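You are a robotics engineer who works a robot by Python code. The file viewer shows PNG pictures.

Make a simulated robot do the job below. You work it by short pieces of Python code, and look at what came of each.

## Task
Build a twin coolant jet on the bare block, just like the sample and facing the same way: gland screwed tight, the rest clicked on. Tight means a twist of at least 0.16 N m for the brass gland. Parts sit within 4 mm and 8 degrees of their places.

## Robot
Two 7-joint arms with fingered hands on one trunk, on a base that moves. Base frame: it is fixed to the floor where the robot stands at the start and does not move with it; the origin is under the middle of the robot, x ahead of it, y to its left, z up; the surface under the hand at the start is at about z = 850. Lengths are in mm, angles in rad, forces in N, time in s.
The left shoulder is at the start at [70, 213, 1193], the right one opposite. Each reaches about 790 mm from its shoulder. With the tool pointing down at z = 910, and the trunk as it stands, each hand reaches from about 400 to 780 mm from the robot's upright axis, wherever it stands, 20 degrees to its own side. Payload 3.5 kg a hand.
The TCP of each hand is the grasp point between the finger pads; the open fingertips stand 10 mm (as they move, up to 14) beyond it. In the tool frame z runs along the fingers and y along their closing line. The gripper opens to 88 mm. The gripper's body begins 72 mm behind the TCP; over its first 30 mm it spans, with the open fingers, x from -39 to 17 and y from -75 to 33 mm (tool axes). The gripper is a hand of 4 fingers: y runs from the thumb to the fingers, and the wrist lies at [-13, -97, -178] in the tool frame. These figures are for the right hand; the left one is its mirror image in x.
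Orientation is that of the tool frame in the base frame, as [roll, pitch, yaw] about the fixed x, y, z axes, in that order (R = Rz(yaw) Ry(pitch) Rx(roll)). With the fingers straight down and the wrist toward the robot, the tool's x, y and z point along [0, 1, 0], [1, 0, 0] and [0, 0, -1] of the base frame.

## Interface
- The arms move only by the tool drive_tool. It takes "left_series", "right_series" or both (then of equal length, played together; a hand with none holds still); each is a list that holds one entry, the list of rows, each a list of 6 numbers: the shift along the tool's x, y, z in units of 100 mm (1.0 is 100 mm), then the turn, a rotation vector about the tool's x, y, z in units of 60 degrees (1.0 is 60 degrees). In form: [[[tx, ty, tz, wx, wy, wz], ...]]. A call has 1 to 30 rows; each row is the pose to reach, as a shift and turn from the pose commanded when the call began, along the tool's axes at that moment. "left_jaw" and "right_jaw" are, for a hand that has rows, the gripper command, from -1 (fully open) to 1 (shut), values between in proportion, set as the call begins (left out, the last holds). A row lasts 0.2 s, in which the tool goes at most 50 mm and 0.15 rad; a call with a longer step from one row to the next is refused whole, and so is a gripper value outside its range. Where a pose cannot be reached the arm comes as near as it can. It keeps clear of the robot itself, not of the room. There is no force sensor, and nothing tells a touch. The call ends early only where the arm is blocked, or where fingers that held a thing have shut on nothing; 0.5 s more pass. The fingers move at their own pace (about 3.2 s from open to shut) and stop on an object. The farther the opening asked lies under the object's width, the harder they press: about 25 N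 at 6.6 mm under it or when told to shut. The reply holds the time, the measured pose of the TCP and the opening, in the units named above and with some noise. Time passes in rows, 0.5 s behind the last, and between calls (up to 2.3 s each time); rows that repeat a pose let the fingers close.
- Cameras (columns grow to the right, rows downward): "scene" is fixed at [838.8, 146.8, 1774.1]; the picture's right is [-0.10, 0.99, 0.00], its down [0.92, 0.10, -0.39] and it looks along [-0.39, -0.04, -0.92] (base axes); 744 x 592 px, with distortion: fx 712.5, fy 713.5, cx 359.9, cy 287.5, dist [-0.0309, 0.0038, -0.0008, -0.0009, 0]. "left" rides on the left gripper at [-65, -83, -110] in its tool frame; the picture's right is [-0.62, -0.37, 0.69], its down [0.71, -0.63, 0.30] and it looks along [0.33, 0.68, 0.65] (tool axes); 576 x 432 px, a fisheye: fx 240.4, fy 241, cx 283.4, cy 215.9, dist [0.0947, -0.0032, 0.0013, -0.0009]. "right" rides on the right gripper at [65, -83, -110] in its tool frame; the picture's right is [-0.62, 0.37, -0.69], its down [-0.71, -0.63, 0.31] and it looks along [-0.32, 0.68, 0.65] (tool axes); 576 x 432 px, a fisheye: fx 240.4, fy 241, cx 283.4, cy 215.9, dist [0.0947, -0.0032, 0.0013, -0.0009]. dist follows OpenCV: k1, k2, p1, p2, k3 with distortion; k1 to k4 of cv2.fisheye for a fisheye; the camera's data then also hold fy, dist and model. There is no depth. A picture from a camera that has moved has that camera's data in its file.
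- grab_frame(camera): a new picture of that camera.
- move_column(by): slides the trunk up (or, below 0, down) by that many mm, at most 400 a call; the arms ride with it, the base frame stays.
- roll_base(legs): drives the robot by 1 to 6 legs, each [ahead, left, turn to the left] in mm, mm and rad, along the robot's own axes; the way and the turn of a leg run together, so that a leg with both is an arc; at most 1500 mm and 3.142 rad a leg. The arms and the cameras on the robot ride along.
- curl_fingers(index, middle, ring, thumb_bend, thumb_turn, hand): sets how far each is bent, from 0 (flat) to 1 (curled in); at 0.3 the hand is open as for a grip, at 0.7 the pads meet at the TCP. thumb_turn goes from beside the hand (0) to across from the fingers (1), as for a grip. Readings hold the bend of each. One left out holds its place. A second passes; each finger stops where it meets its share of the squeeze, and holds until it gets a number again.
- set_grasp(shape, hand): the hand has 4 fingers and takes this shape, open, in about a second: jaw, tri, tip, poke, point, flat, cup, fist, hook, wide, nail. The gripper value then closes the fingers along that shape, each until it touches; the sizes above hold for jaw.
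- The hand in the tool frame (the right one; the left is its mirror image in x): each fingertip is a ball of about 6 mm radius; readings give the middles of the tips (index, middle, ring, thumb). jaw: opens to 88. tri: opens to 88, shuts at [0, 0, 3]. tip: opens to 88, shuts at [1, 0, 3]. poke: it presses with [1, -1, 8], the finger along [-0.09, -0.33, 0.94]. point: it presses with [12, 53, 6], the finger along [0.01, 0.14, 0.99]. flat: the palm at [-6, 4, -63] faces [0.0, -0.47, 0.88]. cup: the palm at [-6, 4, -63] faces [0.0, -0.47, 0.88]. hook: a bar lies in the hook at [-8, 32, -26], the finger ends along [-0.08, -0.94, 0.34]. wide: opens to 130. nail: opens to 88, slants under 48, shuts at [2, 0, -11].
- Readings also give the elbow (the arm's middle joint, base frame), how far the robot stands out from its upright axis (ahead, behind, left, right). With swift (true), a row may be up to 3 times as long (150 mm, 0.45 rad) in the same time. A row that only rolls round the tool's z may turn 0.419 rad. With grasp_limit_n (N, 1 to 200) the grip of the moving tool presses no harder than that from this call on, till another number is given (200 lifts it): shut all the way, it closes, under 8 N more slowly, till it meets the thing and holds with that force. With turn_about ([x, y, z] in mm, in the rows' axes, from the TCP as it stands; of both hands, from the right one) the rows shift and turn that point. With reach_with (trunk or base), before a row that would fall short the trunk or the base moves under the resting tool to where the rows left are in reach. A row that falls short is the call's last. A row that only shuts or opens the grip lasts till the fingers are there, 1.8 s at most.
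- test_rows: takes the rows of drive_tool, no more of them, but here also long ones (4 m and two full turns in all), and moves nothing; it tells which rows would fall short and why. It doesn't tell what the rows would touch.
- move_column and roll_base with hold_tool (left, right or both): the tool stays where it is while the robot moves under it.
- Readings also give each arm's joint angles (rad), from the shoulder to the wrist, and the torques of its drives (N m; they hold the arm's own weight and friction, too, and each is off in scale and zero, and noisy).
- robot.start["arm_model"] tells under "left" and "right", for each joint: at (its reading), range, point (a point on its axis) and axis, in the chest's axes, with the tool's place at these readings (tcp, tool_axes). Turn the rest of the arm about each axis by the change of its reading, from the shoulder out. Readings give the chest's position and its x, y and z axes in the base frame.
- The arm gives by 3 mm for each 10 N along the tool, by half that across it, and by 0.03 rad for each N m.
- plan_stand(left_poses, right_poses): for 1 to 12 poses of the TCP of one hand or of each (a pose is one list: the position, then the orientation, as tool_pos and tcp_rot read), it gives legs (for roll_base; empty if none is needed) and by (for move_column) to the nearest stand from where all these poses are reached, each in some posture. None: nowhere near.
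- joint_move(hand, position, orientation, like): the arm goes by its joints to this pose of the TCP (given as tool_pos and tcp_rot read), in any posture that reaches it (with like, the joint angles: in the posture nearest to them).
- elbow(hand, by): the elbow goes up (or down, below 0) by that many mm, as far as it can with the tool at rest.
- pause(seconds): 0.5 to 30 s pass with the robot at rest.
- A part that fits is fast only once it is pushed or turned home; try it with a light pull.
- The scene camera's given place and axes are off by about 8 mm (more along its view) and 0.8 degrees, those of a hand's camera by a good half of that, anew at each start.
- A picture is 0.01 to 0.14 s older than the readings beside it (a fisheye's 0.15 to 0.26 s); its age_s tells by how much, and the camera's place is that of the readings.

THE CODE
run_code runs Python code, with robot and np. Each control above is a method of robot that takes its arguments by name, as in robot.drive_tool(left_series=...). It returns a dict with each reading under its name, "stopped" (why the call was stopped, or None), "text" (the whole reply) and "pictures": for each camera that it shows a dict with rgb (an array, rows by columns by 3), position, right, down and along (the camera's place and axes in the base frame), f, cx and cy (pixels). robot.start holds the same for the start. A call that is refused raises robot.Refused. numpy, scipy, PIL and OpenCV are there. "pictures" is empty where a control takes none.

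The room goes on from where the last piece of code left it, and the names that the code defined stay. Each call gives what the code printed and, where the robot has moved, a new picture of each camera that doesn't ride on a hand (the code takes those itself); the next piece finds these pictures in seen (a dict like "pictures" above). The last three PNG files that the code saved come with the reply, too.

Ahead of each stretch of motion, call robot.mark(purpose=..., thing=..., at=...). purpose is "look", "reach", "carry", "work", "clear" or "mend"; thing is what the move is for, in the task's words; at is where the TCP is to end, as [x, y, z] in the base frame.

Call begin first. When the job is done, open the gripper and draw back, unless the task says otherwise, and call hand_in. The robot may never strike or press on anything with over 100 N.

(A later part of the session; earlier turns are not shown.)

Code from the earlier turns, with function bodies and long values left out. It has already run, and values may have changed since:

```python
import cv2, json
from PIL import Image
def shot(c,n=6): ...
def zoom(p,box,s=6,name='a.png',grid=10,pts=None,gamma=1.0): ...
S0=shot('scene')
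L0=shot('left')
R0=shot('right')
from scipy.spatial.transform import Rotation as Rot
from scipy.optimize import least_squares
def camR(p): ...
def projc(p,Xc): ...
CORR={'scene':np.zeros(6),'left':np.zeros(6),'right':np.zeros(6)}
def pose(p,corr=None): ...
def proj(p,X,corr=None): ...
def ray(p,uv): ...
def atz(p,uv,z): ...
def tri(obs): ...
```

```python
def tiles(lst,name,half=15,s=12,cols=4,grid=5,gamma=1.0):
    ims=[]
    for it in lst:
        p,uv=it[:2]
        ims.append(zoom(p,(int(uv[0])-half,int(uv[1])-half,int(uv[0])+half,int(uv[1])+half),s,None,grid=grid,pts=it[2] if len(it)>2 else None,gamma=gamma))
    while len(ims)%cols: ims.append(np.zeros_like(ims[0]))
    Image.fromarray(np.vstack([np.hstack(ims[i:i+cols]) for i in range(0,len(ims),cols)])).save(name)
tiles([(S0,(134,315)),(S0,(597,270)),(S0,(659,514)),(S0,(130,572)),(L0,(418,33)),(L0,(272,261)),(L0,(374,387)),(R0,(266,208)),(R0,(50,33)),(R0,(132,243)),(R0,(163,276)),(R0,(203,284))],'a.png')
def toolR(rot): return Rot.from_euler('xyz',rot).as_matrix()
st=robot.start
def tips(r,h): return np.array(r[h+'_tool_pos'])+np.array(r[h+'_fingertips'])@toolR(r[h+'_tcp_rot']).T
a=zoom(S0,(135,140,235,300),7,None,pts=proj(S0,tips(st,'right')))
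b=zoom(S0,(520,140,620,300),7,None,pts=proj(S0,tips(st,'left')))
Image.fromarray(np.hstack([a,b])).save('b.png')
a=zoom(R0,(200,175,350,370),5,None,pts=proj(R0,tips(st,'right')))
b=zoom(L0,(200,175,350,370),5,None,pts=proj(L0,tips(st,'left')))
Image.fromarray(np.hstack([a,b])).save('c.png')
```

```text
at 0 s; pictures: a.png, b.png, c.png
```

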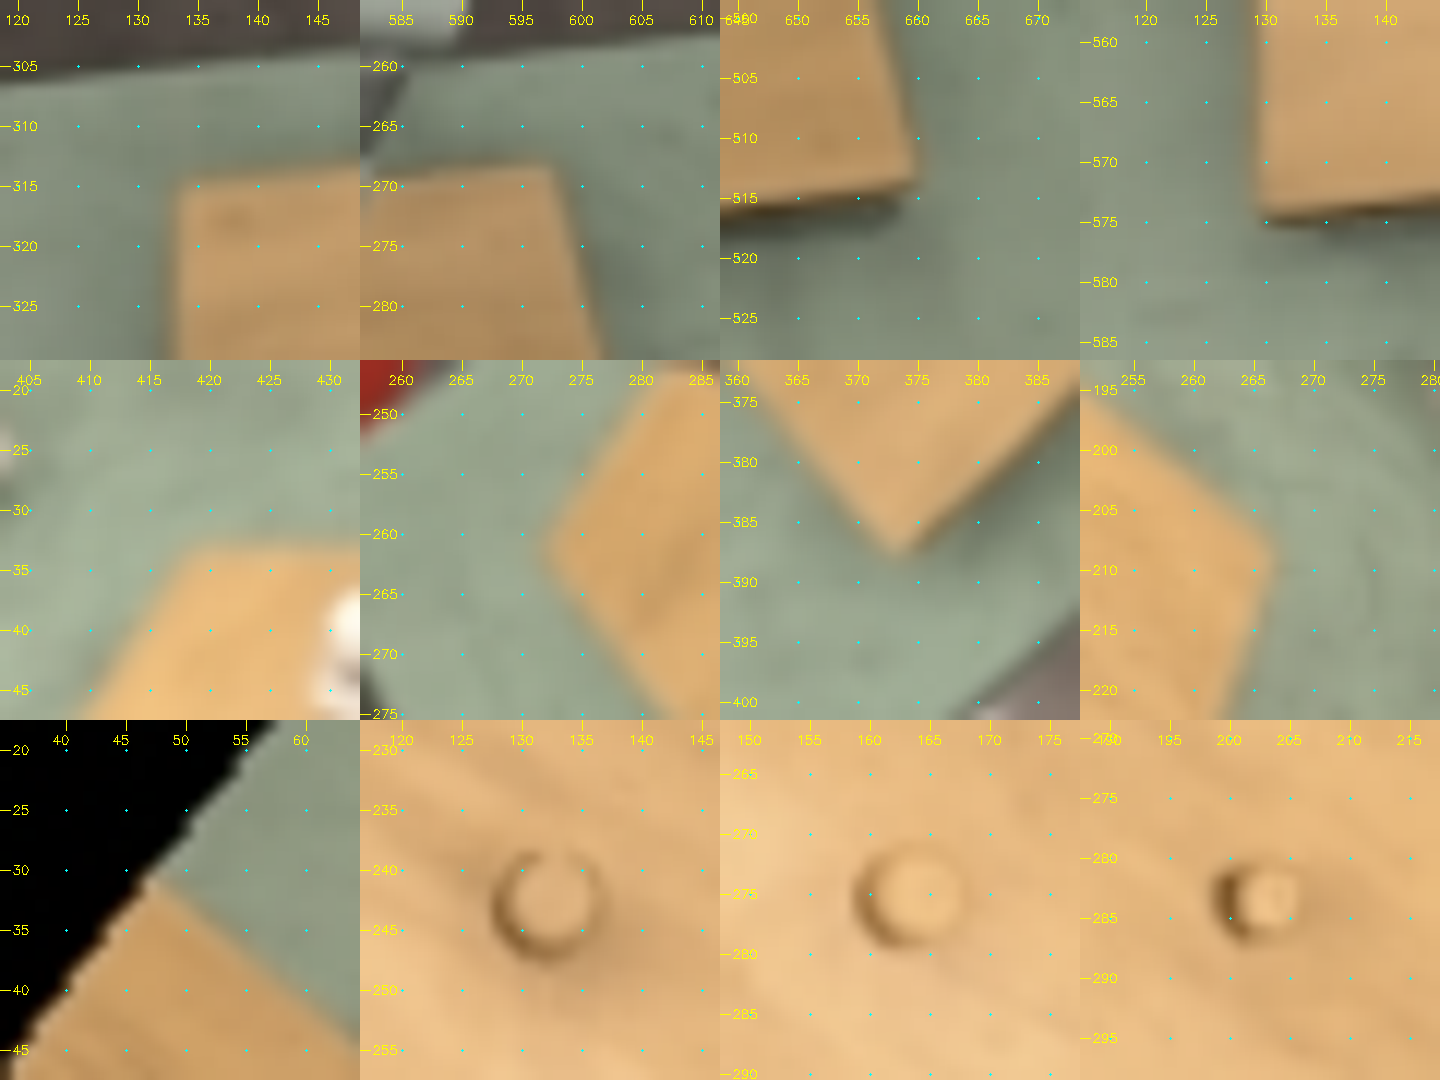

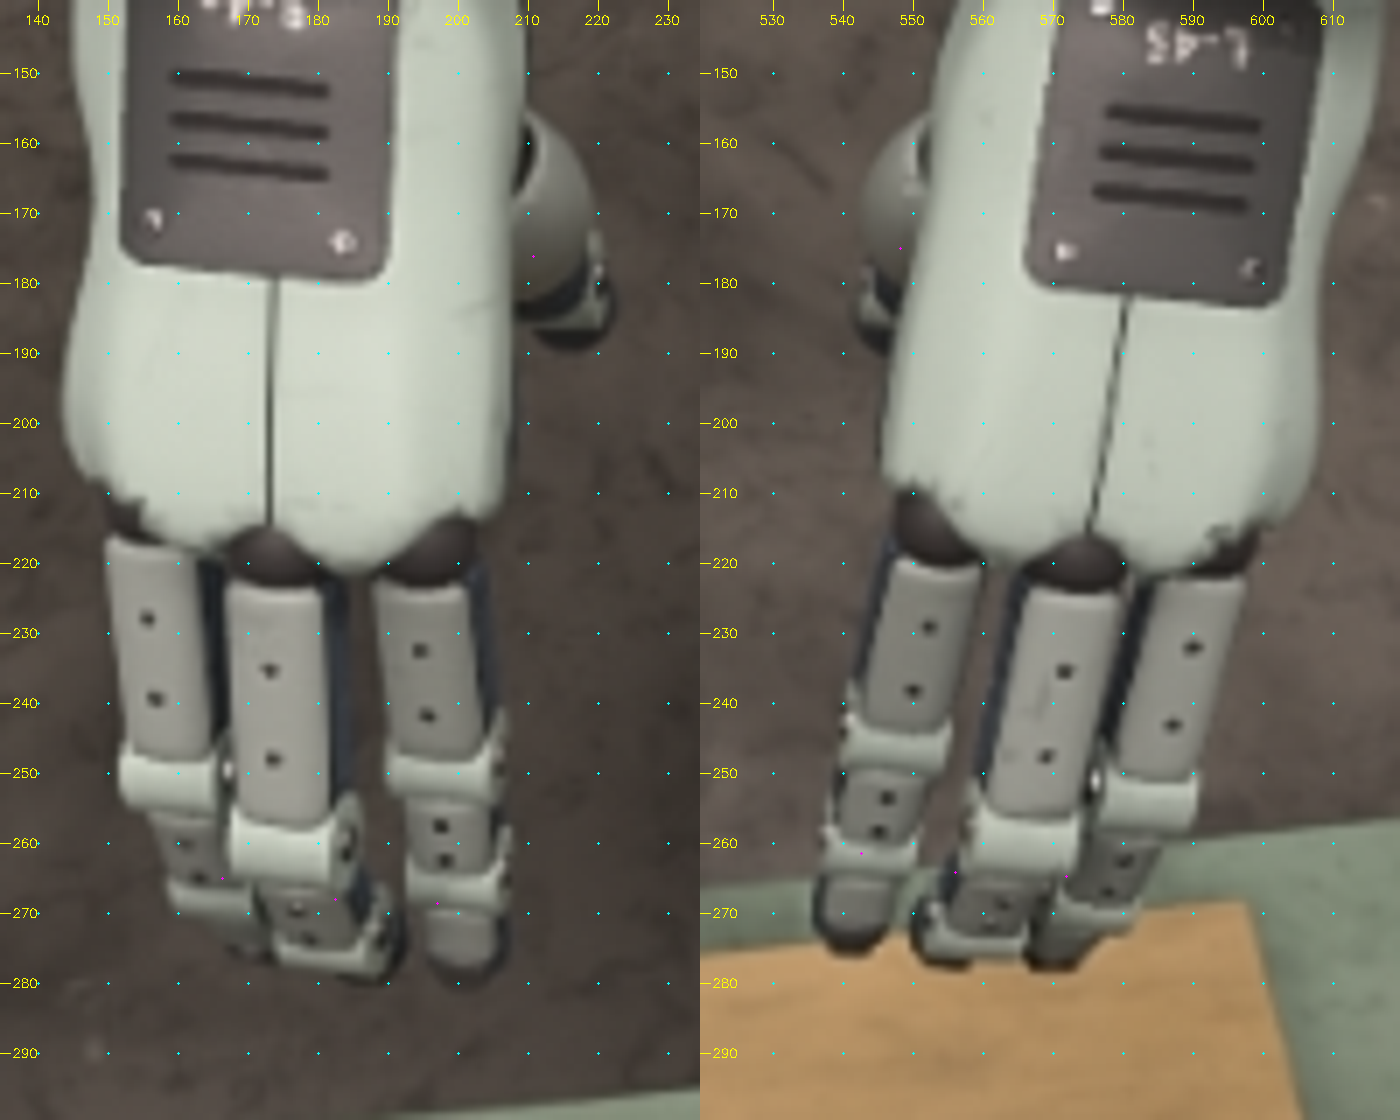

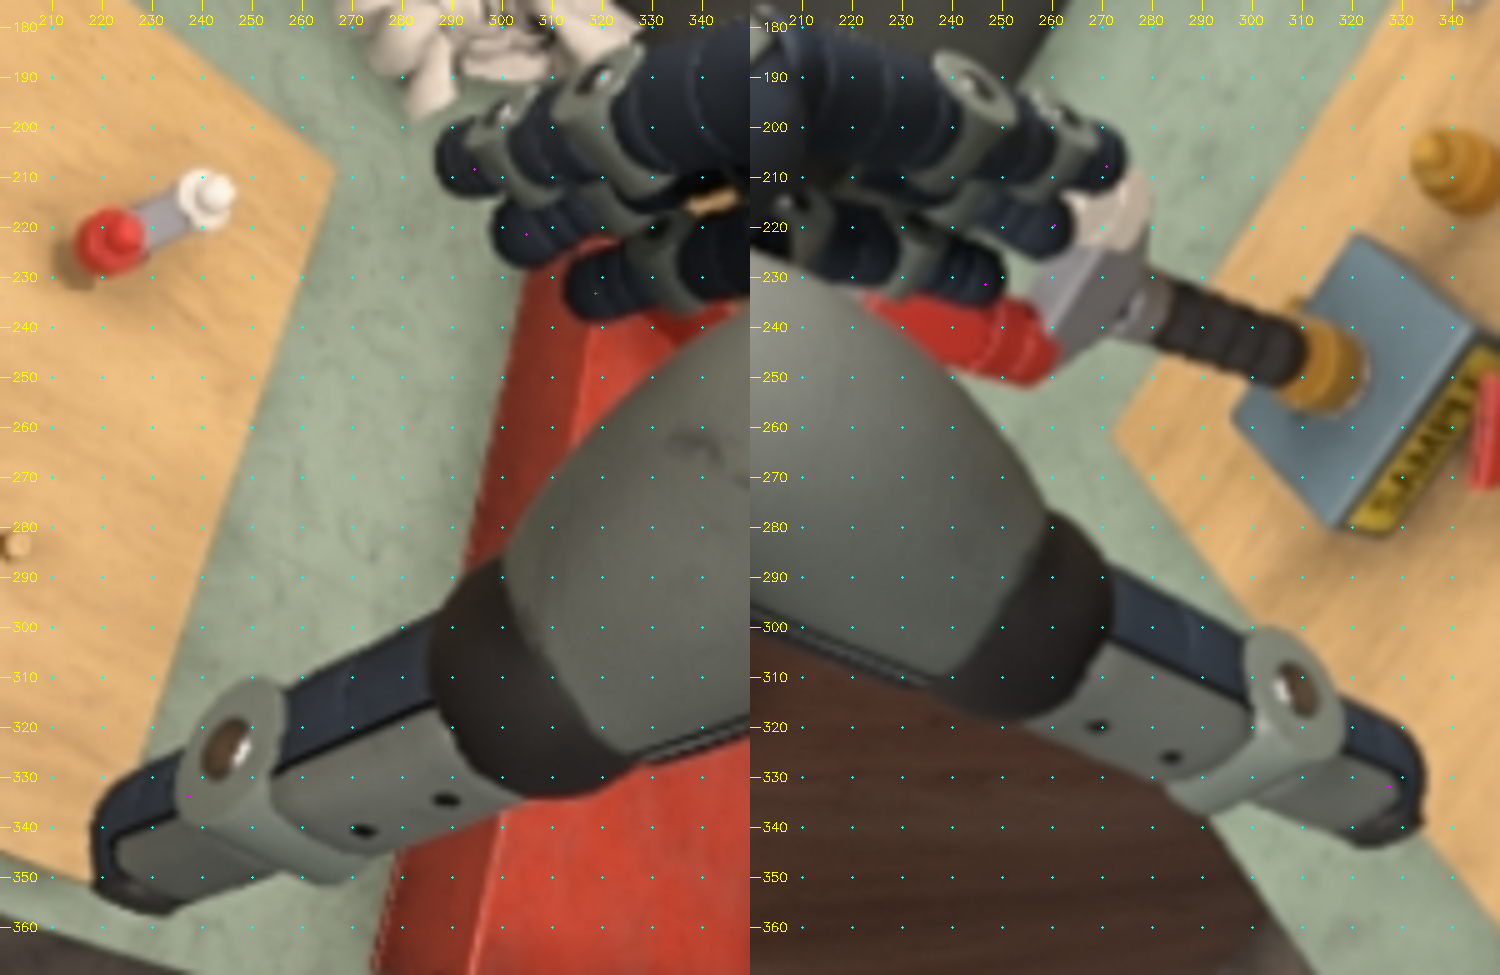

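```python
OBS=[] # (picture, name, uv, sigma)
def add(p,d,s=0.5):
    for k,uv in d.items(): OBS.append((p,k,np.array(uv,float),s))
add(S0,dict(cNR=(133,314.3),cNL=(597.6,268.2),cFL=(660.2,513.7),cFR=(129,574.2),p1=(294.8,365.6),p2=(241.9,356.6),p3=(190,376.3),stud=(411.2,364.9),wash=(410.7,366.9),gl=(500.6,452.7),wh=(454.3,504.7),hose=(279.6,446.9),yr=(203,451.9),yw=(180.6,487.2),redtip=(537.2,373.4),redA=(528.5,381),redB=(545.7,365.8)))
add(L0,dict(cFR=(418.3,32.9),cFL=(271.4,261.2),cNL=(373,388.6),p1=(482.6,124.7),p2=(509.3,96),p3=(510.4,64.8),stud=(415.1,181),wash=(416.9,183.6),gl=(335.1,204.1),wh=(332.4,161.8),hose=(414.8,74.3),yr=(446,50),yw=(433,39.0),redtip=(346.2,260.5)))
add(R0,dict(cFR=(267,208),p1=(132.6,242.3),p2=(164,275),p3=(203.4,283.4),stud=(64.7,158),wash=(64.6,161.7),gl=(72.6,85),wh=(122.5,88.7),hose=(190.7,178.5),yr=(224.7,220.6),yw=(243.3,212.9)))
add(S0,dict(bNR=(373.5,346.8),bNL=(440.5,340.3),bFL=(447.9,390.5),bFR=(378.9,397.8),sNR=(522.6,399),sFR=(533,453.6),sFL=(602.6,445.5)),1.0)
add(L0,dict(bFR=(415,154.7),bNR=(452,170),bNL=(421,220.5),bFL=(386,200),sFR=(320.8,220.7),sNR=(345,239.5),sNL=(316,280.5),sFL=(295.3,258)),1.0)
add(R0,dict(bFL=(58.3,132),bFR=(101.8,166),bNR=(73.6,198.5),bNL=(26.3,163),sFR=(58.7,69.7),sNR=(28.3,90)),1.0)
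KN=[] # known points
def addtips(p,r,h,uvs,s=1.0):
    T=tips(r,h)
    for i,uv in enumerate(uvs):
        if uv is not None: KN.append((p,T[i],np.array(uv,float),s))
addtips(R0,st,'right',[(294.6,206.3),(305.8,220.7),(319.8,231.5),(230,344)],1.2)
addtips(L0,st,'left',[(267,206.5),(257,218.7),(243.5,228.6),(322.5,331)],1.2)
addtips(S0,st,'right',[(201,272.5),(186,273.5),None,(215.8,183.2)],1.2)
addtips(S0,st,'left',[(541.3,269.5),(555.5,272),(570.5,272.3),(548,184)],1.2)
PLANES=[['cNR','cNL','cFL','cFR'],['p1','p2','p3'],['bNR','bNL','bFL','bFR','sNR','sNL','sFL','sFR']]
PT={}
def ba(verbose=True):
    names=sorted({o[1] for o in OBS})
    X0=[]
    for n in names:
        ob=[(o[0],o[2]) for o in OBS if o[1]==n]
        X0.append(PT[n] if n in PT else (tri(ob)[0] if len(ob)>1 else atz(*ob[0],850)))
    cams=['scene','left','right']
    def f(x):
        C={c:x[6*i:6*i+6]*[1,1,1,.001,.001,.001] for i,c in enumerate(cams)}; X=dict(zip(names,x[18:].reshape(-1,3)))
        r=[(proj(p,X[n],C)[0]-uv)/s for p,n,uv,s in OBS]+[(proj(p,Y,C)[0]-uv)/s for p,Y,uv,s in KN]
        r+=[x[0:6]/[6,6,10,10,10,10],x[6:12]/[3,3,4,6,6,6],x[12:18]/[3,3,4,6,6,6]]
        for pl in PLANES:
            z=np.array([X[n][2] for n in pl]); r.append((z-z.mean())/0.3)
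        return np.concatenate(r)
    s=least_squares(f,np.r_[np.concatenate([CORR[c]*[1,1,1,1000,1000,1000] for c in cams]),np.ravel(X0)],loss='soft_l1',f_scale=1.5)
    cov=np.sqrt(np.diag(np.linalg.pinv(s.jac.T@s.jac)))
    for i,c in enumerate(cams): CORR[c]=s.x[6*i:6*i+6]*[1,1,1,.001,.001,.001]; print(c,s.x[6*i:6*i+6],cov[6*i:6*i+6])
    for i,n in enumerate(names):
        PT[n]=s.x[18+3*i:21+3*i]
        if verbose: print(n,PT[n].round(1),cov[18+3*i:21+3*i].round(1),[tuple((proj(o[0],PT[n])[0]-o[2]).round(1).tolist()) for o in OBS if o[1]==n])
    print([tuple((proj(p,Y)[0]-uv).round(1).tolist()) for p,Y,uv,_ in KN])
ba()
```

```text
scene [ 0.948 -2.198 -8.646  5.111 -3.406 -7.013] [2.725 3.325 1.705 4.603 3.43  2.154]
left [ 1.614 -0.378 -0.356 -7.635  5.171 -6.979] [0.721 0.851 0.997 3.65  3.466 2.32 ]
right [ 1.628  0.181  9.786 -2.361 -3.868  6.174] [0.793 0.856 1.112 3.635 3.394 2.635]
bFL [594.3 232.4 900.3] [1.3 1.1 1.8] [(-0.0, 0.0), (0.0, -0.1), (-0.1, -0.1)]
bFR [613.  146.6 900.3] [1.4 1.1 1.8] [(0.3, -0.3), (0.0, -0.4), (0.2, -0.1)]
bNL [528.4 217.8 900.3] [1.3 1.1 1.8] [(-0.5, 0.1), (0.1, -0.1), (-0.5, -0.6)]
bNR [547.3 132.6 900.3] [1.3 1.  1.8] [(0.1, 0.4), (0.4, -0.1), (-0.2, -0.1)]
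cFL [712.5 510.7 861.4] [1.6 2.  2.4] [(-0.1, 0.2), (0.1, 0.5)]
cFR [ 854.2 -131.4  861.4] [2.  1.5 2.4] [(0.1, -0.1), (-0.1, -0.2), (0.3, 0.0)]
cNL [381.3 438.  861.4] [1.7 1.7 2.4] [(0.1, -0.1), (0.1, -0.2)]
cNR [ 524.4 -204.7  861.4] [1.8 1.8 2.4] [(-0.0, 0.0)]
gl [665.4 301.9 899.1] [1.2 1.  2. ] [(-0.4, 0.1), (-0.4, 0.2), (-0.3, -0.0)]
hose [694.8  36.3 937.8] [1.2 0.8 1.8] [(0.2, -0.1), (-0.0, 0.3), (0.8, 0.1)]
p1 [574.2  30.  868.2] [1.2 0.9 2. ] [(-0.2, 0.0), (-0.1, 0.0), (-0.2, 0.0)]
p2 [569.6 -42.4 868.1] [1.3 1.1 2. ] [(-0.2, -0.1), (-0.1, -0.1), (-0.2, -0.1)]
p3 [ 604.3 -106.3  868.2] [1.4 1.3 2. ] [(-0.2, -0.1), (-0.1, 0.0), (-0.2, -0.1)]
redA [600.4 313.7 998.1] [1.  0.8 0.3] [(-0.0, -0.0)]
redB [ 103.6  672.6 -442. ] [7.3 5.7 2.4] [(0.0, -0.0)]
redtip [561.9 343.2 908.6] [1.2 1.1 2. ] [(-0.1, 0.0), (-0.1, 0.1)]
sFL [643.1 427.6 900.3] [1.6 1.6 1.8] [(-0.1, 0.0), (-0.1, 0.1)]
sFR [662.2 342.1 900.3] [1.5 1.4 1.8] [(0.1, -0.1), (-0.2, -0.1), (0.1, 0.3)]
sNL [576.7 412.1 900.3] [2.4 2.3 1.8] [(0.0, -0.0)]
sNR [595.9 327.  900.3] [1.5 1.3 1.8] [(-0.3, 0.7), (-0.2, 0.5), (-0.4, 0.4)]
stud [571.  182.6 916.8] [1.  0.7 1.7] [(0.0, 0.1), (0.1, -0.1), (-0.1, -0.1)]
wash [570.8 182.5 907.1] [1.1 0.8 1.8] [(-0.1, 0.1), (0.2, 0.0), (-0.1, -0.2)]
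wh [734.4 248.5 908.3] [1.3 0.9 2. ] [(0.1, 0.0), (0.1, -0.2), (-0.1, 0.0)]
yr [706.4 -59.5 907.2] [1.4 1.1 2. ] [(0.4, 0.1), (0.0, -0.1), (0.4, 0.4)]
yw [750.9 -78.2 908. ] [1.5 1.2 2.1] [(0.2, 0.1), (0.2, 0.0), (0.3, 0.0)]
[(-1.1, 0.8), (-1.2, -0.0), (-0.4, 1.5), (1.9, -1.8), (0.3, -0.2), (0.1, -0.8), (-0.2, 1.0), (-0.4, -0.5), (-0.3, 1.1), (0.3, -0.6), (-1.0, -0.8), (0.7, -0.7), (-0.2, -0.4), (0.6, -0.1), (0.2, -0.7)]
at 0 s; pictures: none, as the robot has not moved
```

```python
OBS[:]=[o for o in OBS if o[1] not in('redA','redB')]
def circ(c,z,d,n=48):
    a=np.linspace(0,2*np.pi,n,endpoint=False); return np.c_[c[0]+d/2*np.cos(a),c[1]+d/2*np.sin(a),np.full(n,z)]
ZB=861.4
def virt(p,X,half=40,n=480,pts=None,gamma=1.0,up=(0,0,1)):
    # undistorted upright view centred on X, half = half width in mm at X
    o,R=pose(p); X=np.array(X,float); a=X-o; D=np.linalg.norm(a); a/=D
    rt=np.cross(a,up); rt/=np.linalg.norm(rt); dn=np.cross(a,rt)
    g=(np.arange(n)+.5)/n*2*half-half; U,V=np.meshgrid(g,g)
    W=X+U.reshape(-1,1)*rt+V.reshape(-1,1)*dn
    m=proj(p,W).reshape(n,n,2).astype(np.float32)
    im=cv2.remap(p['rgb'],m[...,0],m[...,1],cv2.INTER_CUBIC)
    if gamma!=1: im=(255*(im/255.)**gamma).astype(np.uint8)
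    im=np.ascontiguousarray(im)
    for t in range(-int(half//10)*10,int(half)+1,10):
        q=int((t+half)/2/half*n); cv2.line(im,(q,0),(q,6),(255,255,0),1); cv2.line(im,(0,q),(6,q),(255,255,0),1)
        cv2.putText(im,str(t),(q-8,18),0,0.35,(255,255,0),1); cv2.putText(im,str(-t),(8,q+4),0,0.35,(255,255,0),1)
    if pts is not None:
        Q=np.atleast_2d(pts)-o; k=D/(Q@a)
        for u,v in zip(Q@rt*k,Q@dn*k):
            x,y=int((u+half)/2/half*n),int((v+half)/2/half*n)
            if 0<=x<n-1 and 0<=y<n-1: im[y:y+2,x:x+2]=(0,255,255)
    return im
def sheet(ims,name,cols=3):
    ims=list(ims)
    while len(ims)%cols: ims.append(np.zeros_like(ims[0]))
    Image.fromarray(np.vstack([np.hstack(ims[i:i+cols]) for i in range(0,len(ims),cols)])).save(name)
MOD={'gl':[(0,32),(18,32),(28,26),(28,14),(38,10)],'hose':[(0,24),(66,24),(66,14),(76,10)],'wh':[(0,24),(8,26),(47,8)],'redtip':[(0,24),(8,26)]}
def mod(n,c=None,z=None): return np.vstack([circ(PT[n] if c is None else c,(ZB if z is None else z)+h,d,24) for h,d in MOD[n]])
sheet([virt(p,[*PT[n][:2],ZB+20],30,pts=mod(n),gamma=.8) for n in['gl','wh','redtip'] for p in(S0,L0,R0)],'a.png')
yc=(PT['yr']+PT['yw'])/2
ym=np.vstack([circ(yc,ZB,24),circ(PT['yr'],ZB+36,26),circ(PT['yw'],ZB+36,26)])
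sheet([virt(p,[*PT['hose'][:2],ZB+38],45,pts=mod('hose'),gamma=.6) for p in(S0,L0,R0)]+[virt(p,[*yc[:2],ZB+25],45,pts=ym,gamma=.7) for p in(S0,L0,R0)]+[virt(p,PT['wash'],25,pts=np.vstack([circ(PT['stud'],906.8,30),circ(PT['stud'],906.8,14),circ(PT['stud'],916.8,10)])) for p in(S0,L0,R0)],'b.png')
sc=(PT['sFL']+PT['sNR']+PT['sFR']+PT['sNL'])/4; print(sc)
def ang(v): return np.degrees(np.arctan2(v[1],v[0]))
print(ang(PT['cFL']-PT['cFR']),ang(PT['bFL']-PT['bFR']),ang(PT['sFL']-PT['sFR']))
for z in(1070,1080,1090):
    w=atz(S0,(586.8,384.2),z); a=atz(S0,(617.7,380.8),z); b=atz(S0,(648.5,377.3),z)
    print(z,w,(a+b)/2,(w+(a+b)/2)/2,ang((a+b)/2-w),ang(b-a),np.linalg.norm((a+b)/2-w),np.linalg.norm(b-a))
a=atz(S0,(528.5,381),908.6);b=atz(S0,(545.7,365.8),908.6);print(ang(b-a),np.linalg.norm(b-a), ang(PT['yr']-PT['yw']))
```

```text
[619.481 377.186 900.293]
102.44255787710561 102.27627441056846 102.52813878610175
1070 [ 619.241  358.666 1070.   ] [ 608.494  406.843 1070.   ] [ 613.867  382.754 1070.   ] 102.57514505384066 102.69003250111939 49.360518141889486 33.00108575655687
1080 [ 622.338  355.709 1080.   ] [ 611.742  403.21  1080.   ] [ 617.04  379.46 1080.  ] 102.57514505384073 102.6900325011194 48.66814883253991 32.538186666085956
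1090 [ 625.434  352.753 1090.   ] [ 614.989  399.578 1090.   ] [ 620.212  376.165 1090.   ] 102.5751450538408 102.6900325011194 47.97577952319035 32.07528757561505
136.25444889889113 31.12213826736541 157.22253877936316
at 0 s; pictures: a.png, b.png
```

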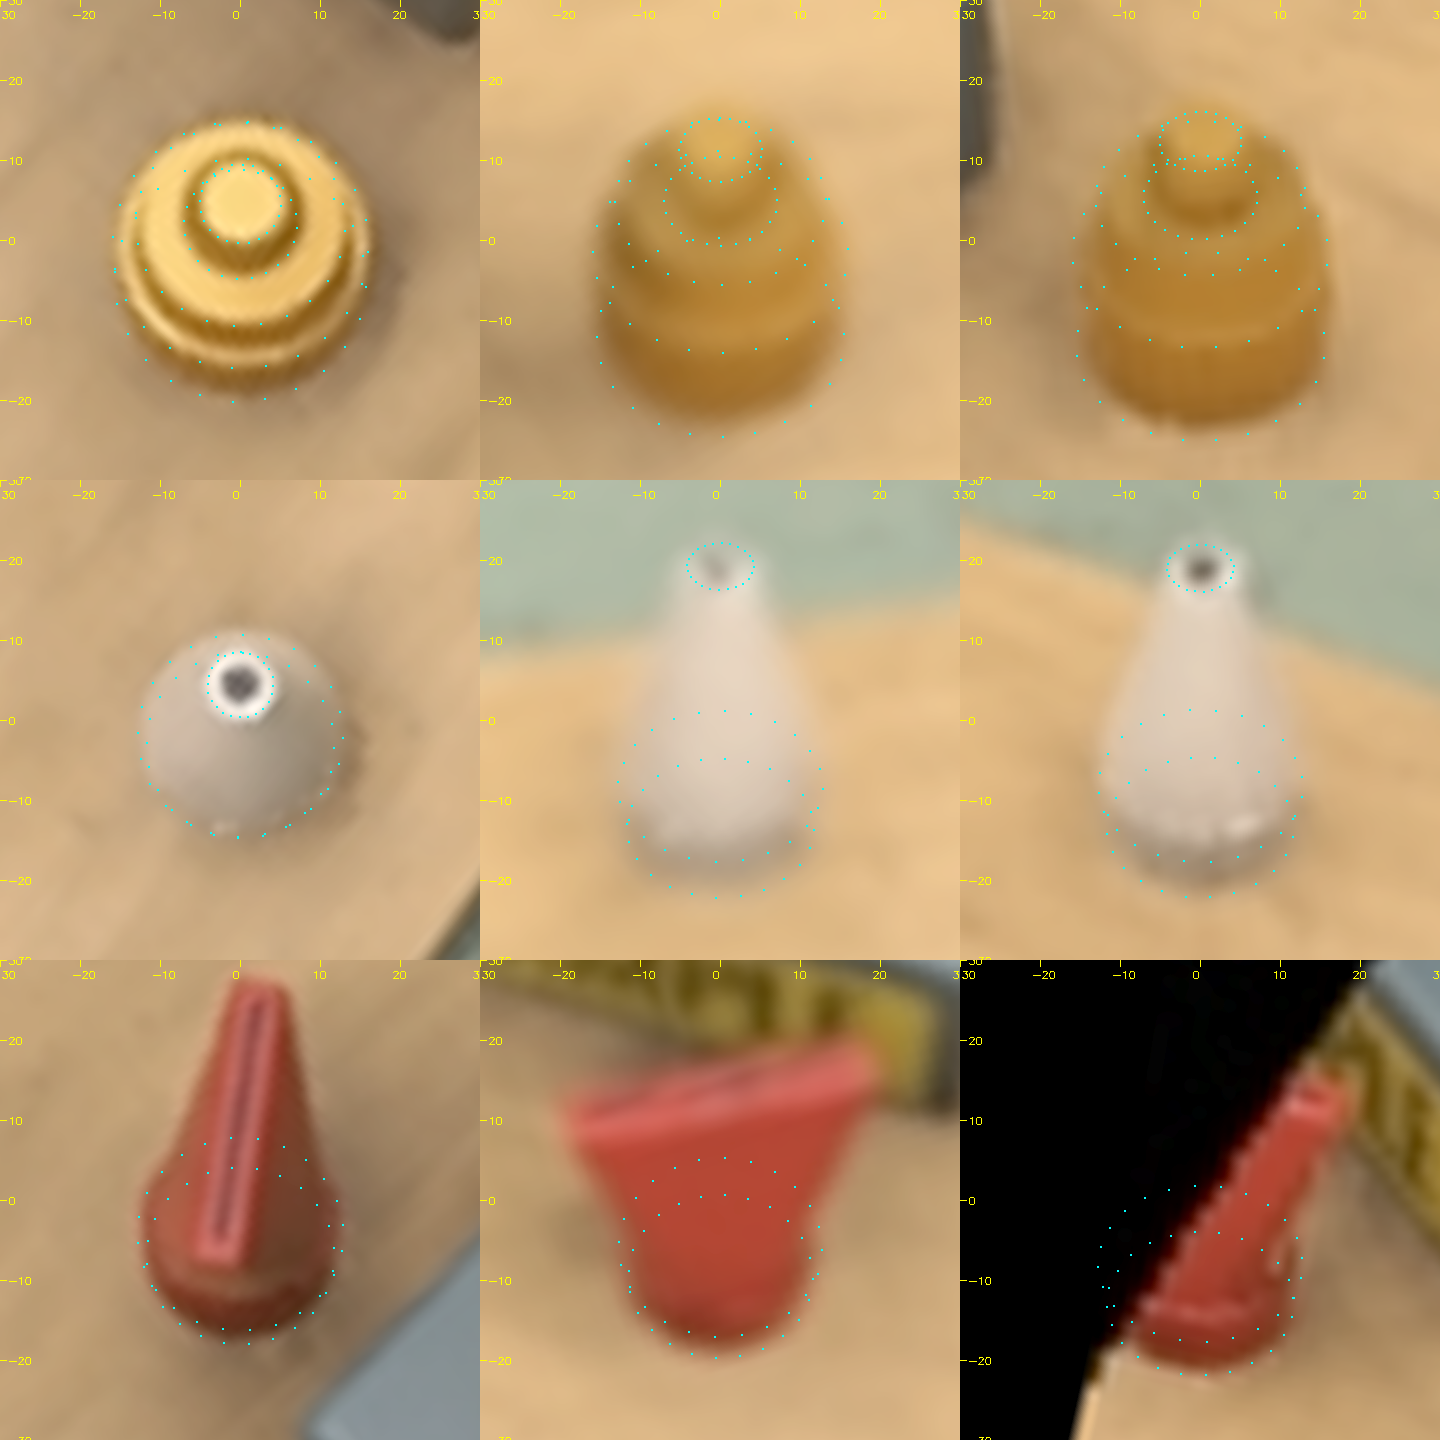

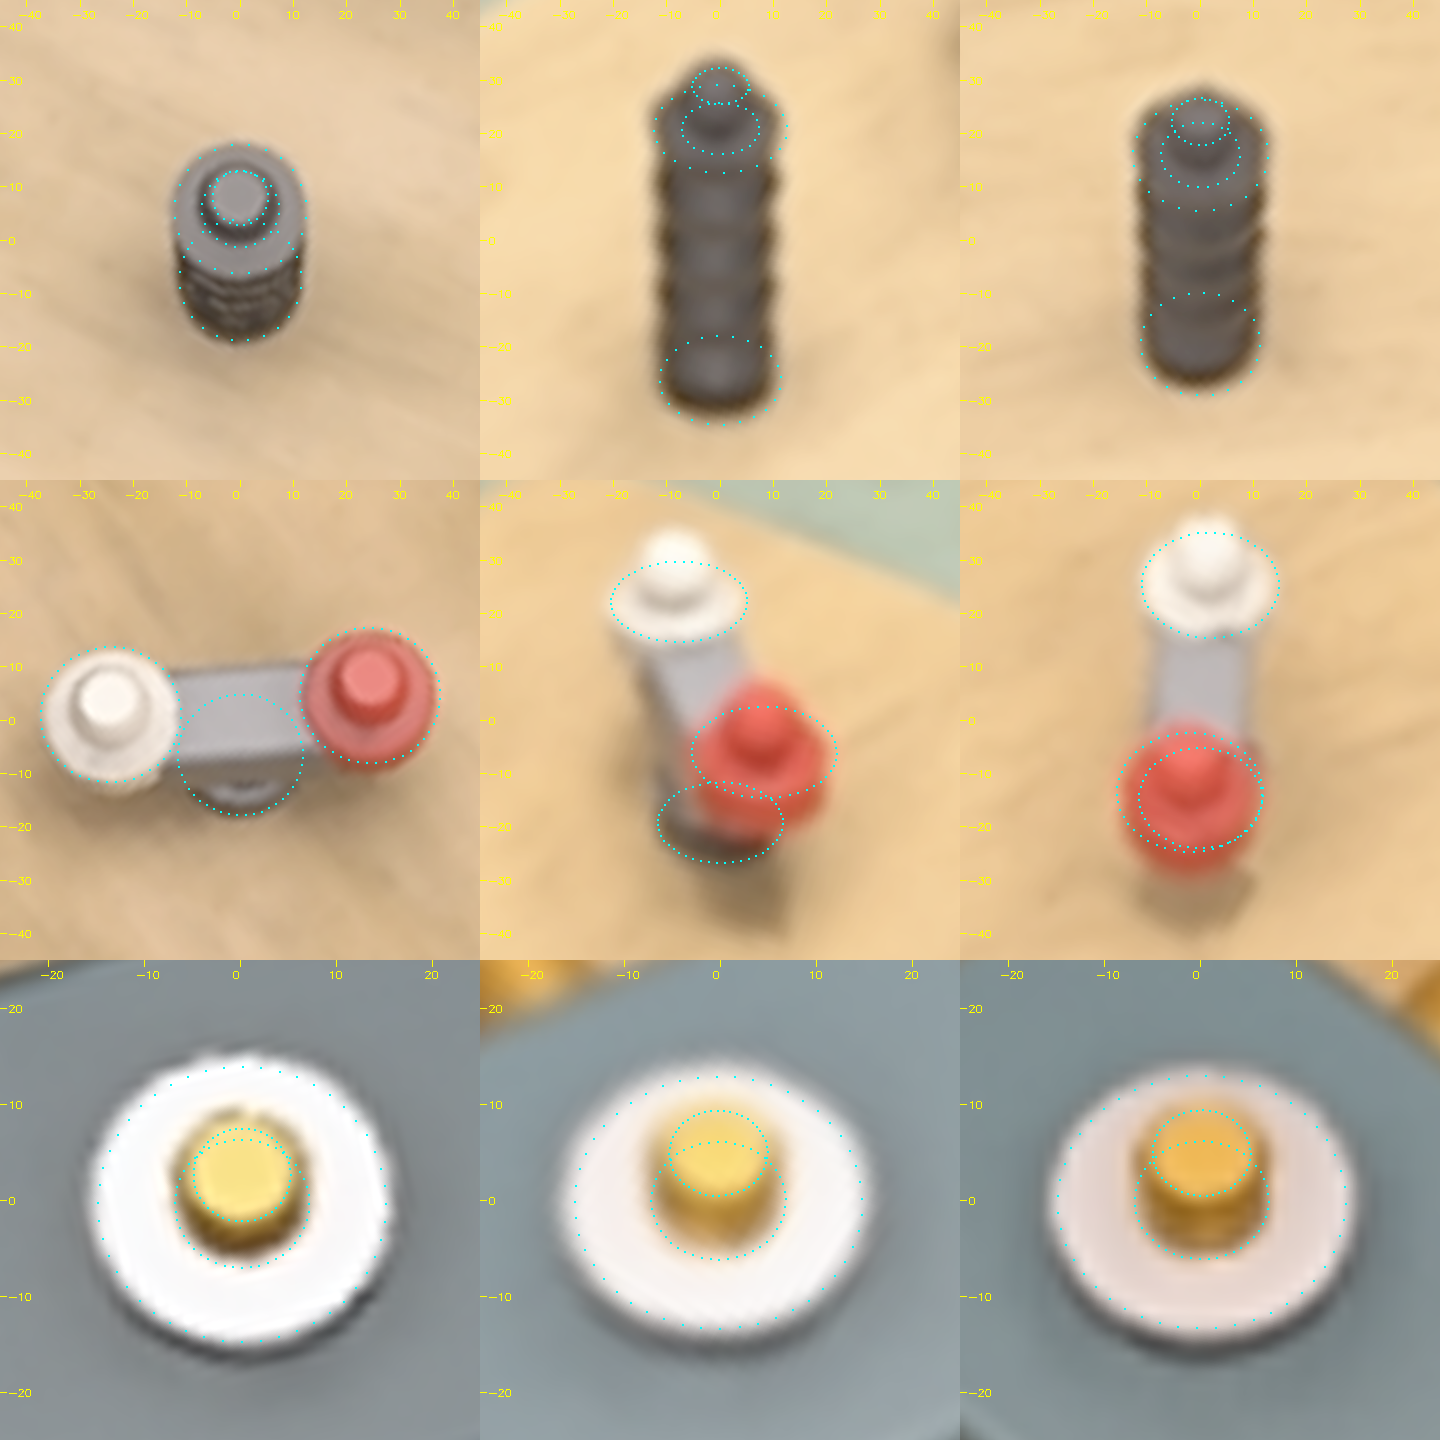

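```python
AM=robot.start['arm_model']
def fk(h,q,full=False):
    m=AM[h]; R=np.eye(3); t=np.zeros(3); ax=[];pt=[]
    for i in range(7):
        a=np.array(m['axis'][i]);a=a/np.linalg.norm(a);p=np.array(m['point'][i])
        ax.append(R@a);pt.append(R@p+t)
        Ri=Rot.from_rotvec(a*(q[i]-m['at'][i])).as_matrix()
        t=R@(p-Ri@p)+t; R=R@Ri
    P=R@np.array(m['tcp'])+t; Rt=R@np.array(m['tool_axes']).T
    return (P,Rt,np.array(ax),np.array(pt)) if full else (P,Rt)
def Rh(hd,tx=0,ty=0):  # heading of tool y in degrees, fingers down
    return toolR([np.pi,0,np.pi/2+np.radians(hd)])@Rot.from_rotvec(np.radians([tx,ty,0])).as_matrix()
def ik(h,P,R,q0,margin=0.06,it=60):
    rg=np.array(AM[h]['range']); lo=rg[:,0]+margin; hi=rg[:,1]-margin; q=np.clip(np.array(q0,float),lo,hi)
    for k in range(it):
        p,r,ax,pt=fk(h,q,True)
        e=np.r_[(P-p)/300,Rot.from_matrix(R@r.T).as_rotvec()]
        if np.linalg.norm(e)<1e-3: return q,True
        J=np.vstack([np.cross(ax,p-pt).T/300,ax.T]); w=np.ones(7)
        for j in range(3):
            Jw=J*w; dq=Jw.T@np.linalg.solve(Jw@Jw.T+1e-3*np.eye(6),e)
            b=((q<=lo+1e-6)&(dq<0))|((q>=hi-1e-6)&(dq>0))
            if not b.any(): break
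            w[b]=0
        q=np.clip(q+dq*min(1,0.3/(np.abs(dq).max()+1e-9)),lo,hi)
    return q,False
def tochest(stand,P,R):
    Rb=Rot.from_euler('z',stand[2],degrees=True).as_matrix()
    return Rb.T@(np.array(P)-[stand[0],stand[1],1194+stand[3]]),Rb.T@R
def hrange(h,stand,P,h0=0):
    q0,ok=ik(h,*tochest(stand,P,Rh(h0)),AM[h]['at'])
    if not ok: return None
    out=[]
    for sg in(-1,1):
        q=q0;hd=h0
        while abs(hd)<270:
            q,ok=ik(h,*tochest(stand,P,Rh(hd+sg*10)),q,it=25)
            if not ok: break
            hd+=sg*10
        out.append(hd)
    return out
print(atz(S0,(20,316),850),atz(S0,(646,256),850))
for stand in[(150,0,0,0),(150,40,0,0),(150,40,12,0),(150,40,0,-80),(150,40,0,60),(170,-30,0,0),(160,0,12,0)]:
    print(stand,'screw L',hrange('left',stand,(571,183,925)),'R',hrange('right',stand,(571,183,925),40),'gl',hrange('left',stand,(665,302,875),10),'wh',hrange('left',stand,(734,248,878)),'red',hrange('left',stand,(562,343,890)),'hose',hrange('right',stand,(695,36,915),20),'Y',hrange('right',stand,(729,-69,888),20),'Yput',hrange('right',stand,(571,183,1030),40),'nput',hrange('left',stand,(566,206,1075)))
```

```text
[ 541.076 -367.64   850.   ] [348.194 512.508 850.   ]
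(150, 0, 0, 0) screw L [-190, 210] R [20, 130] gl [-230, 250] wh [-110, 130] red [-200, 240] hose [-30, 130] Y [-50, 120] Yput [20, 130] nput [-200, 210]
(150, 40, 0, 0) screw L [-190, 200] R [10, 140] gl [-230, 240] wh [-110, 90] red [-190, 230] hose [-40, 140] Y [-70, 120] Yput [10, 150] nput [-200, 210]
(150, 40, 12, 0) screw L [-180, 80] R [-10, 190] gl [-120, 100] wh [-80, 60] red [-190, 240] hose [-70, 260] Y [-170, 250] Yput [-10, 210] nput [-220, 90]
(150, 40, 0, -80) screw L [-200, 200] R [10, 150] gl [-230, 240] wh [-120, 90] red [-190, 230] hose [-40, 140] Y [-70, 130] Yput [0, 150] nput [-220, 110]
(150, 40, 0, 60) screw L [-190, 210] R [10, 140] gl [-230, 200] wh [-100, 110] red [-200, 240] hose [-40, 130] Y [-60, 110] Yput [10, 150] nput [-200, 200]
(170, -30, 0, 0) screw L [-190, 210] R [30, 120] gl [-220, 240] wh [-120, 150] red [-190, 10] hose [-20, 130] Y [-50, 130] Yput [40, 120] nput None
(160, 0, 12, 0) screw L [-180, 130] R [10, 170] gl [-130, 110] wh [-80, 70] red [-190, 240] hose [-50, 260] Y [-90, 250] Yput [0, 180] nput [-200, 120]
at 0 s; pictures: none, as the robot has not moved
```

```python
from scipy.optimize import minimize
def best(h,stand,P,hd,q0=None):
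    Pc,Rc=tochest(stand,P,Rh(hd)); rg=np.array(AM[h]['range'])
    q,ok=ik(h,Pc,Rc,AM[h]['at'] if q0 is None else q0)
    def eq(x):
        p,r=fk(h,x[:7]); return np.r_[(Pc-p)/300,Rot.from_matrix(Rc@r.T).as_rotvec()]
    s=minimize(lambda x:-x[7],np.r_[q,0],constraints=[dict(type='eq',fun=eq),dict(type='ineq',fun=lambda x:np.r_[x[:7]-rg[:,0]-x[7],rg[:,1]-x[:7]-x[7]])],method='SLSQP',options=dict(maxiter=25,ftol=1e-3))
    return round(float(s.x[7]),2) if np.abs(eq(s.x)).max()<5e-3 else -9
LP=[((665,302,875),28),((571,183,925),50),((571,183,925),-100),((734,248,878),0),((562,343,890),45),((566,206,1080),12),((576,159,1075),12)]
RP=[((695,36,915),25),((571,183,990),40),((729,-69,888),67),((571,183,1040),12)]
for stand in[(110,70,12,0),(130,60,12,0),(130,60,12,-60),(130,100,12,0),(120,100,20,0),(130,60,20,0),(140,100,5,0),(150,60,12,0),(130,60,12,50)]:
    print(stand,[best('left',stand,*a) for a in LP],[best('right',stand,*a) for a in RP])
def p6(P,hd): return [*map(float,P),np.pi,0.,float(np.pi/2+np.radians(hd))]
print(robot.plan_stand(left_poses=[p6(*a) for a in LP],right_poses=[p6(*a) for a in RP]))
```

```text
(110, 70, 12, 0) [0.57, 0.15, 0.74, 0.62, 0.51, 0.49, 0.44] [0.79, 0.58, 1.16, 0.4]
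(130, 60, 12, 0) [0.59, 0.17, 0.81, 0.68, 0.51, 0.42, 0.47] [0.72, 0.54, 1.09, 0.36]
(130, 60, 12, -60) [0.58, 0.2, 0.82, 0.66, 0.44, 0.39, 0.4] [0.67, 0.54, 1.0, 0.39]
(130, 100, 12, 0) [0.51, 0.08, 0.73, 0.6, 0.44, 0.47, 0.37] [0.68, 0.43, 1.11, 0.45]
(120, 100, 20, 0) [0.41, -0.03, 0.47, 0.33, 0.37, 0.4, 0.27] [0.57, 0.32, 1.05, 0.36]
(130, 60, 20, 0) [0.5, 0.07, 0.59, 0.46, 0.46, 0.5, 0.38] [0.59, 0.41, 0.97, 0.44]
(140, 100, 5, 0) [0.58, 0.16, 0.78, 0.73, 0.38, 0.32, 0.44] [0.75, 0.51, 1.11, 0.37]
(150, 60, 12, 0) [0.6, 0.16, 0.85, 0.71, 0.44, 0.34, 0.44] [0.64, 0.48, 0.99, 0.34]
(130, 60, 12, 50) [0.61, 0.15, 0.77, 0.69, 0.52, 0.39, 0.44] [0.79, 0.57, 1.18, 0.34]
{'stopped': None, 'text': 'legs: [[150.0, 75.0, 0.0]]\nby: -100.0', 'legs': [[150.0, 75.0, 0.0]], 'by': -100.0, 'pictures': {}}
at 0 s; pictures: scene
```

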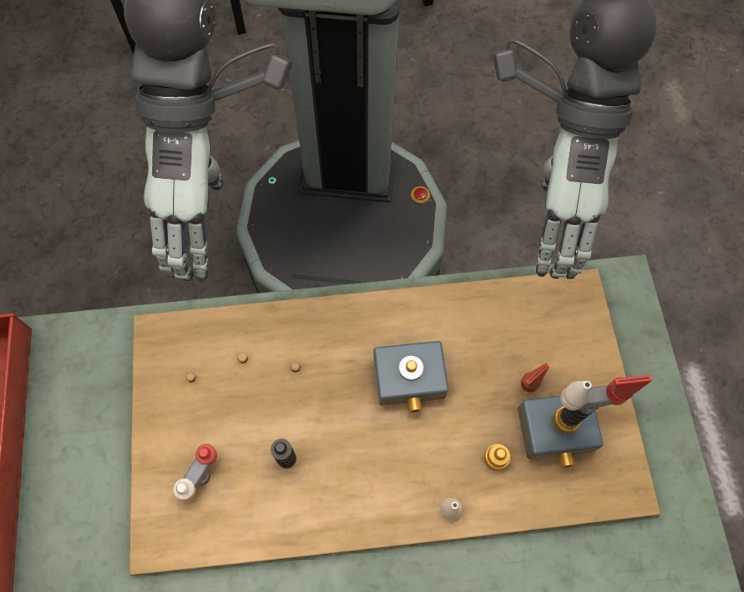

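```python
stand=(120,38,6,0)
print([best('left',stand,*a) for a in LP],[best('right',stand,*a) for a in RP])
robot.mark(purpose='reach',thing='brass gland',at=[665,302,877])
r=robot.roll_base(legs=[[122,32,0.105]]); print(r['text'])
r=robot.set_grasp(shape='tri',hand='left'); print(r['text'])
last=r
def snap(c,n=4):
    p=shot(c,n); p['cam']=c; p['r']=last; return p
S1=snap('scene');L1=snap('left');R1=snap('right')
allp=np.array([PT[k] for k in PT if k not in('redA','redB')])
def show(p,name,pts=None,s=2,box=None):
    h,w=p['rgb'].shape[:2]; box=box or (0,0,w,h)
    return zoom(p,box,s,name,grid=0 if s<4 else 10,pts=proj(p,allp if pts is None else pts))
show(L1,'a.png',s=3);show(R1,'b.png',s=3)
```

```text
[0.71, 0.28, 0.9, 0.81, 0.47, 0.34, 0.43] [0.77, 0.47, 0.99, 0.24]
t: 2.0
left_tool_pos: [562.1, 386.4, 1137.9]
left_tcp_rot: [-3.14, 0.001, 1.677]
left_finger_gap: 87.6
left_shape: jaw
left_bend: [0.3, 0.3, 0.3, 0.3, 0.97]
left_fingertips: [[-4.9, 49.0, 2.0], [8.6, 50.3, 2.6], [23.5, 50.7, -0.5], [0.3, -50.5, 0.5]]
left_joint angles: [2.805, 0.965, 0.696, 2.047, 1.098, -0.122, -0.604]
left_joint torques: [7.79, -7.09, 4.81, -2.6, -0.39, 0.31, 0.05]
left_elbow: [223.3, 499.3, 1356.1]
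right_tool_pos: [652.8, 55.8, 1166.0]
right_tcp_rot: [-3.14, 0.002, 1.679]
right_finger_gap: 87.5
right_shape: jaw
right_bend: [0.3, 0.3, 0.3, 0.3, 0.97]
right_fingertips: [[5.2, 49.5, 2.5], [-8.9, 50.0, 3.2], [-23.6, 50.0, -0.1], [-0.1, -50.3, 0.7]]
right_joint angles: [2.475, 0.19, 1.093, 1.639, 1.129, -0.223, -0.134]
right_joint torques: [13.99, 2.25, 4.42, -3.9, -0.06, 0.67, 0.05]
right_elbow: [404.3, -177.9, 1417.9]
trunk travel left (down, up): [-756.0, 84.0]
robot x, y, heading: [117.4, 39.5, 0.103]
stands out: [595.0, 265.0, 524.0, 308.0]
chest position: [123.0, 39.4, 1193.1]
chest axes: [[0.9944, 0.1061, -0.0033], [-0.1061, 0.9944, -0.0013], [0.0031, 0.0017, 1.0]]
t: 2.9
left_tool_pos: [561.0, 385.5, 1137.1]
left_tcp_rot: [-3.14, 0.001, 1.677]
left_finger_gap: 86.2
left_shape: tri
left_bend: [0.31, 0.3, 0.93, 0.3, 0.97]
left_fingertips: [[-6.7, 49.5, 2.4], [7.5, 51.0, 3.6], [21.2, -6.2, -42.5], [0.3, -50.5, 0.5]]
left_joint angles: [2.805, 0.965, 0.696, 2.046, 1.098, -0.122, -0.604]
left_joint torques: [7.23, -7.61, 4.62, -3.28, -0.57, 0.31, -0.03]
left_elbow: [223.3, 499.3, 1356.1]
right_tool_pos: [651.8, 55.0, 1166.5]
right_tcp_rot: [-3.14, 0.002, 1.679]
right_finger_gap: 87.5
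right_shape: jaw
right_bend: [0.3, 0.3, 0.3, 0.3, 0.97]
right_fingertips: [[5.2, 49.5, 2.5], [-8.9, 50.0, 3.2], [-23.6, 50.0, -0.1], [-0.1, -50.3, 0.7]]
right_joint angles: [2.475, 0.19, 1.093, 1.637, 1.129, -0.223, -0.134]
right_joint torques: [13.14, 1.52, 3.8, -4.31, -0.21, 0.53, -0.01]
right_elbow: [405.7, -174.3, 1417.8]
trunk travel left (down, up): [-756.0, 84.0]
robot x, y, heading: [117.4, 39.5, 0.103]
stands out: [594.0, 265.0, 524.0, 308.0]
chest position: [124.0, 40.4, 1193.8]
chest axes: [[0.9944, 0.106, -0.0026], [-0.106, 0.9944, -0.0011], [0.0025, 0.0014, 1.0]]
at 3 s; pictures: scene, a.png, b.png
```

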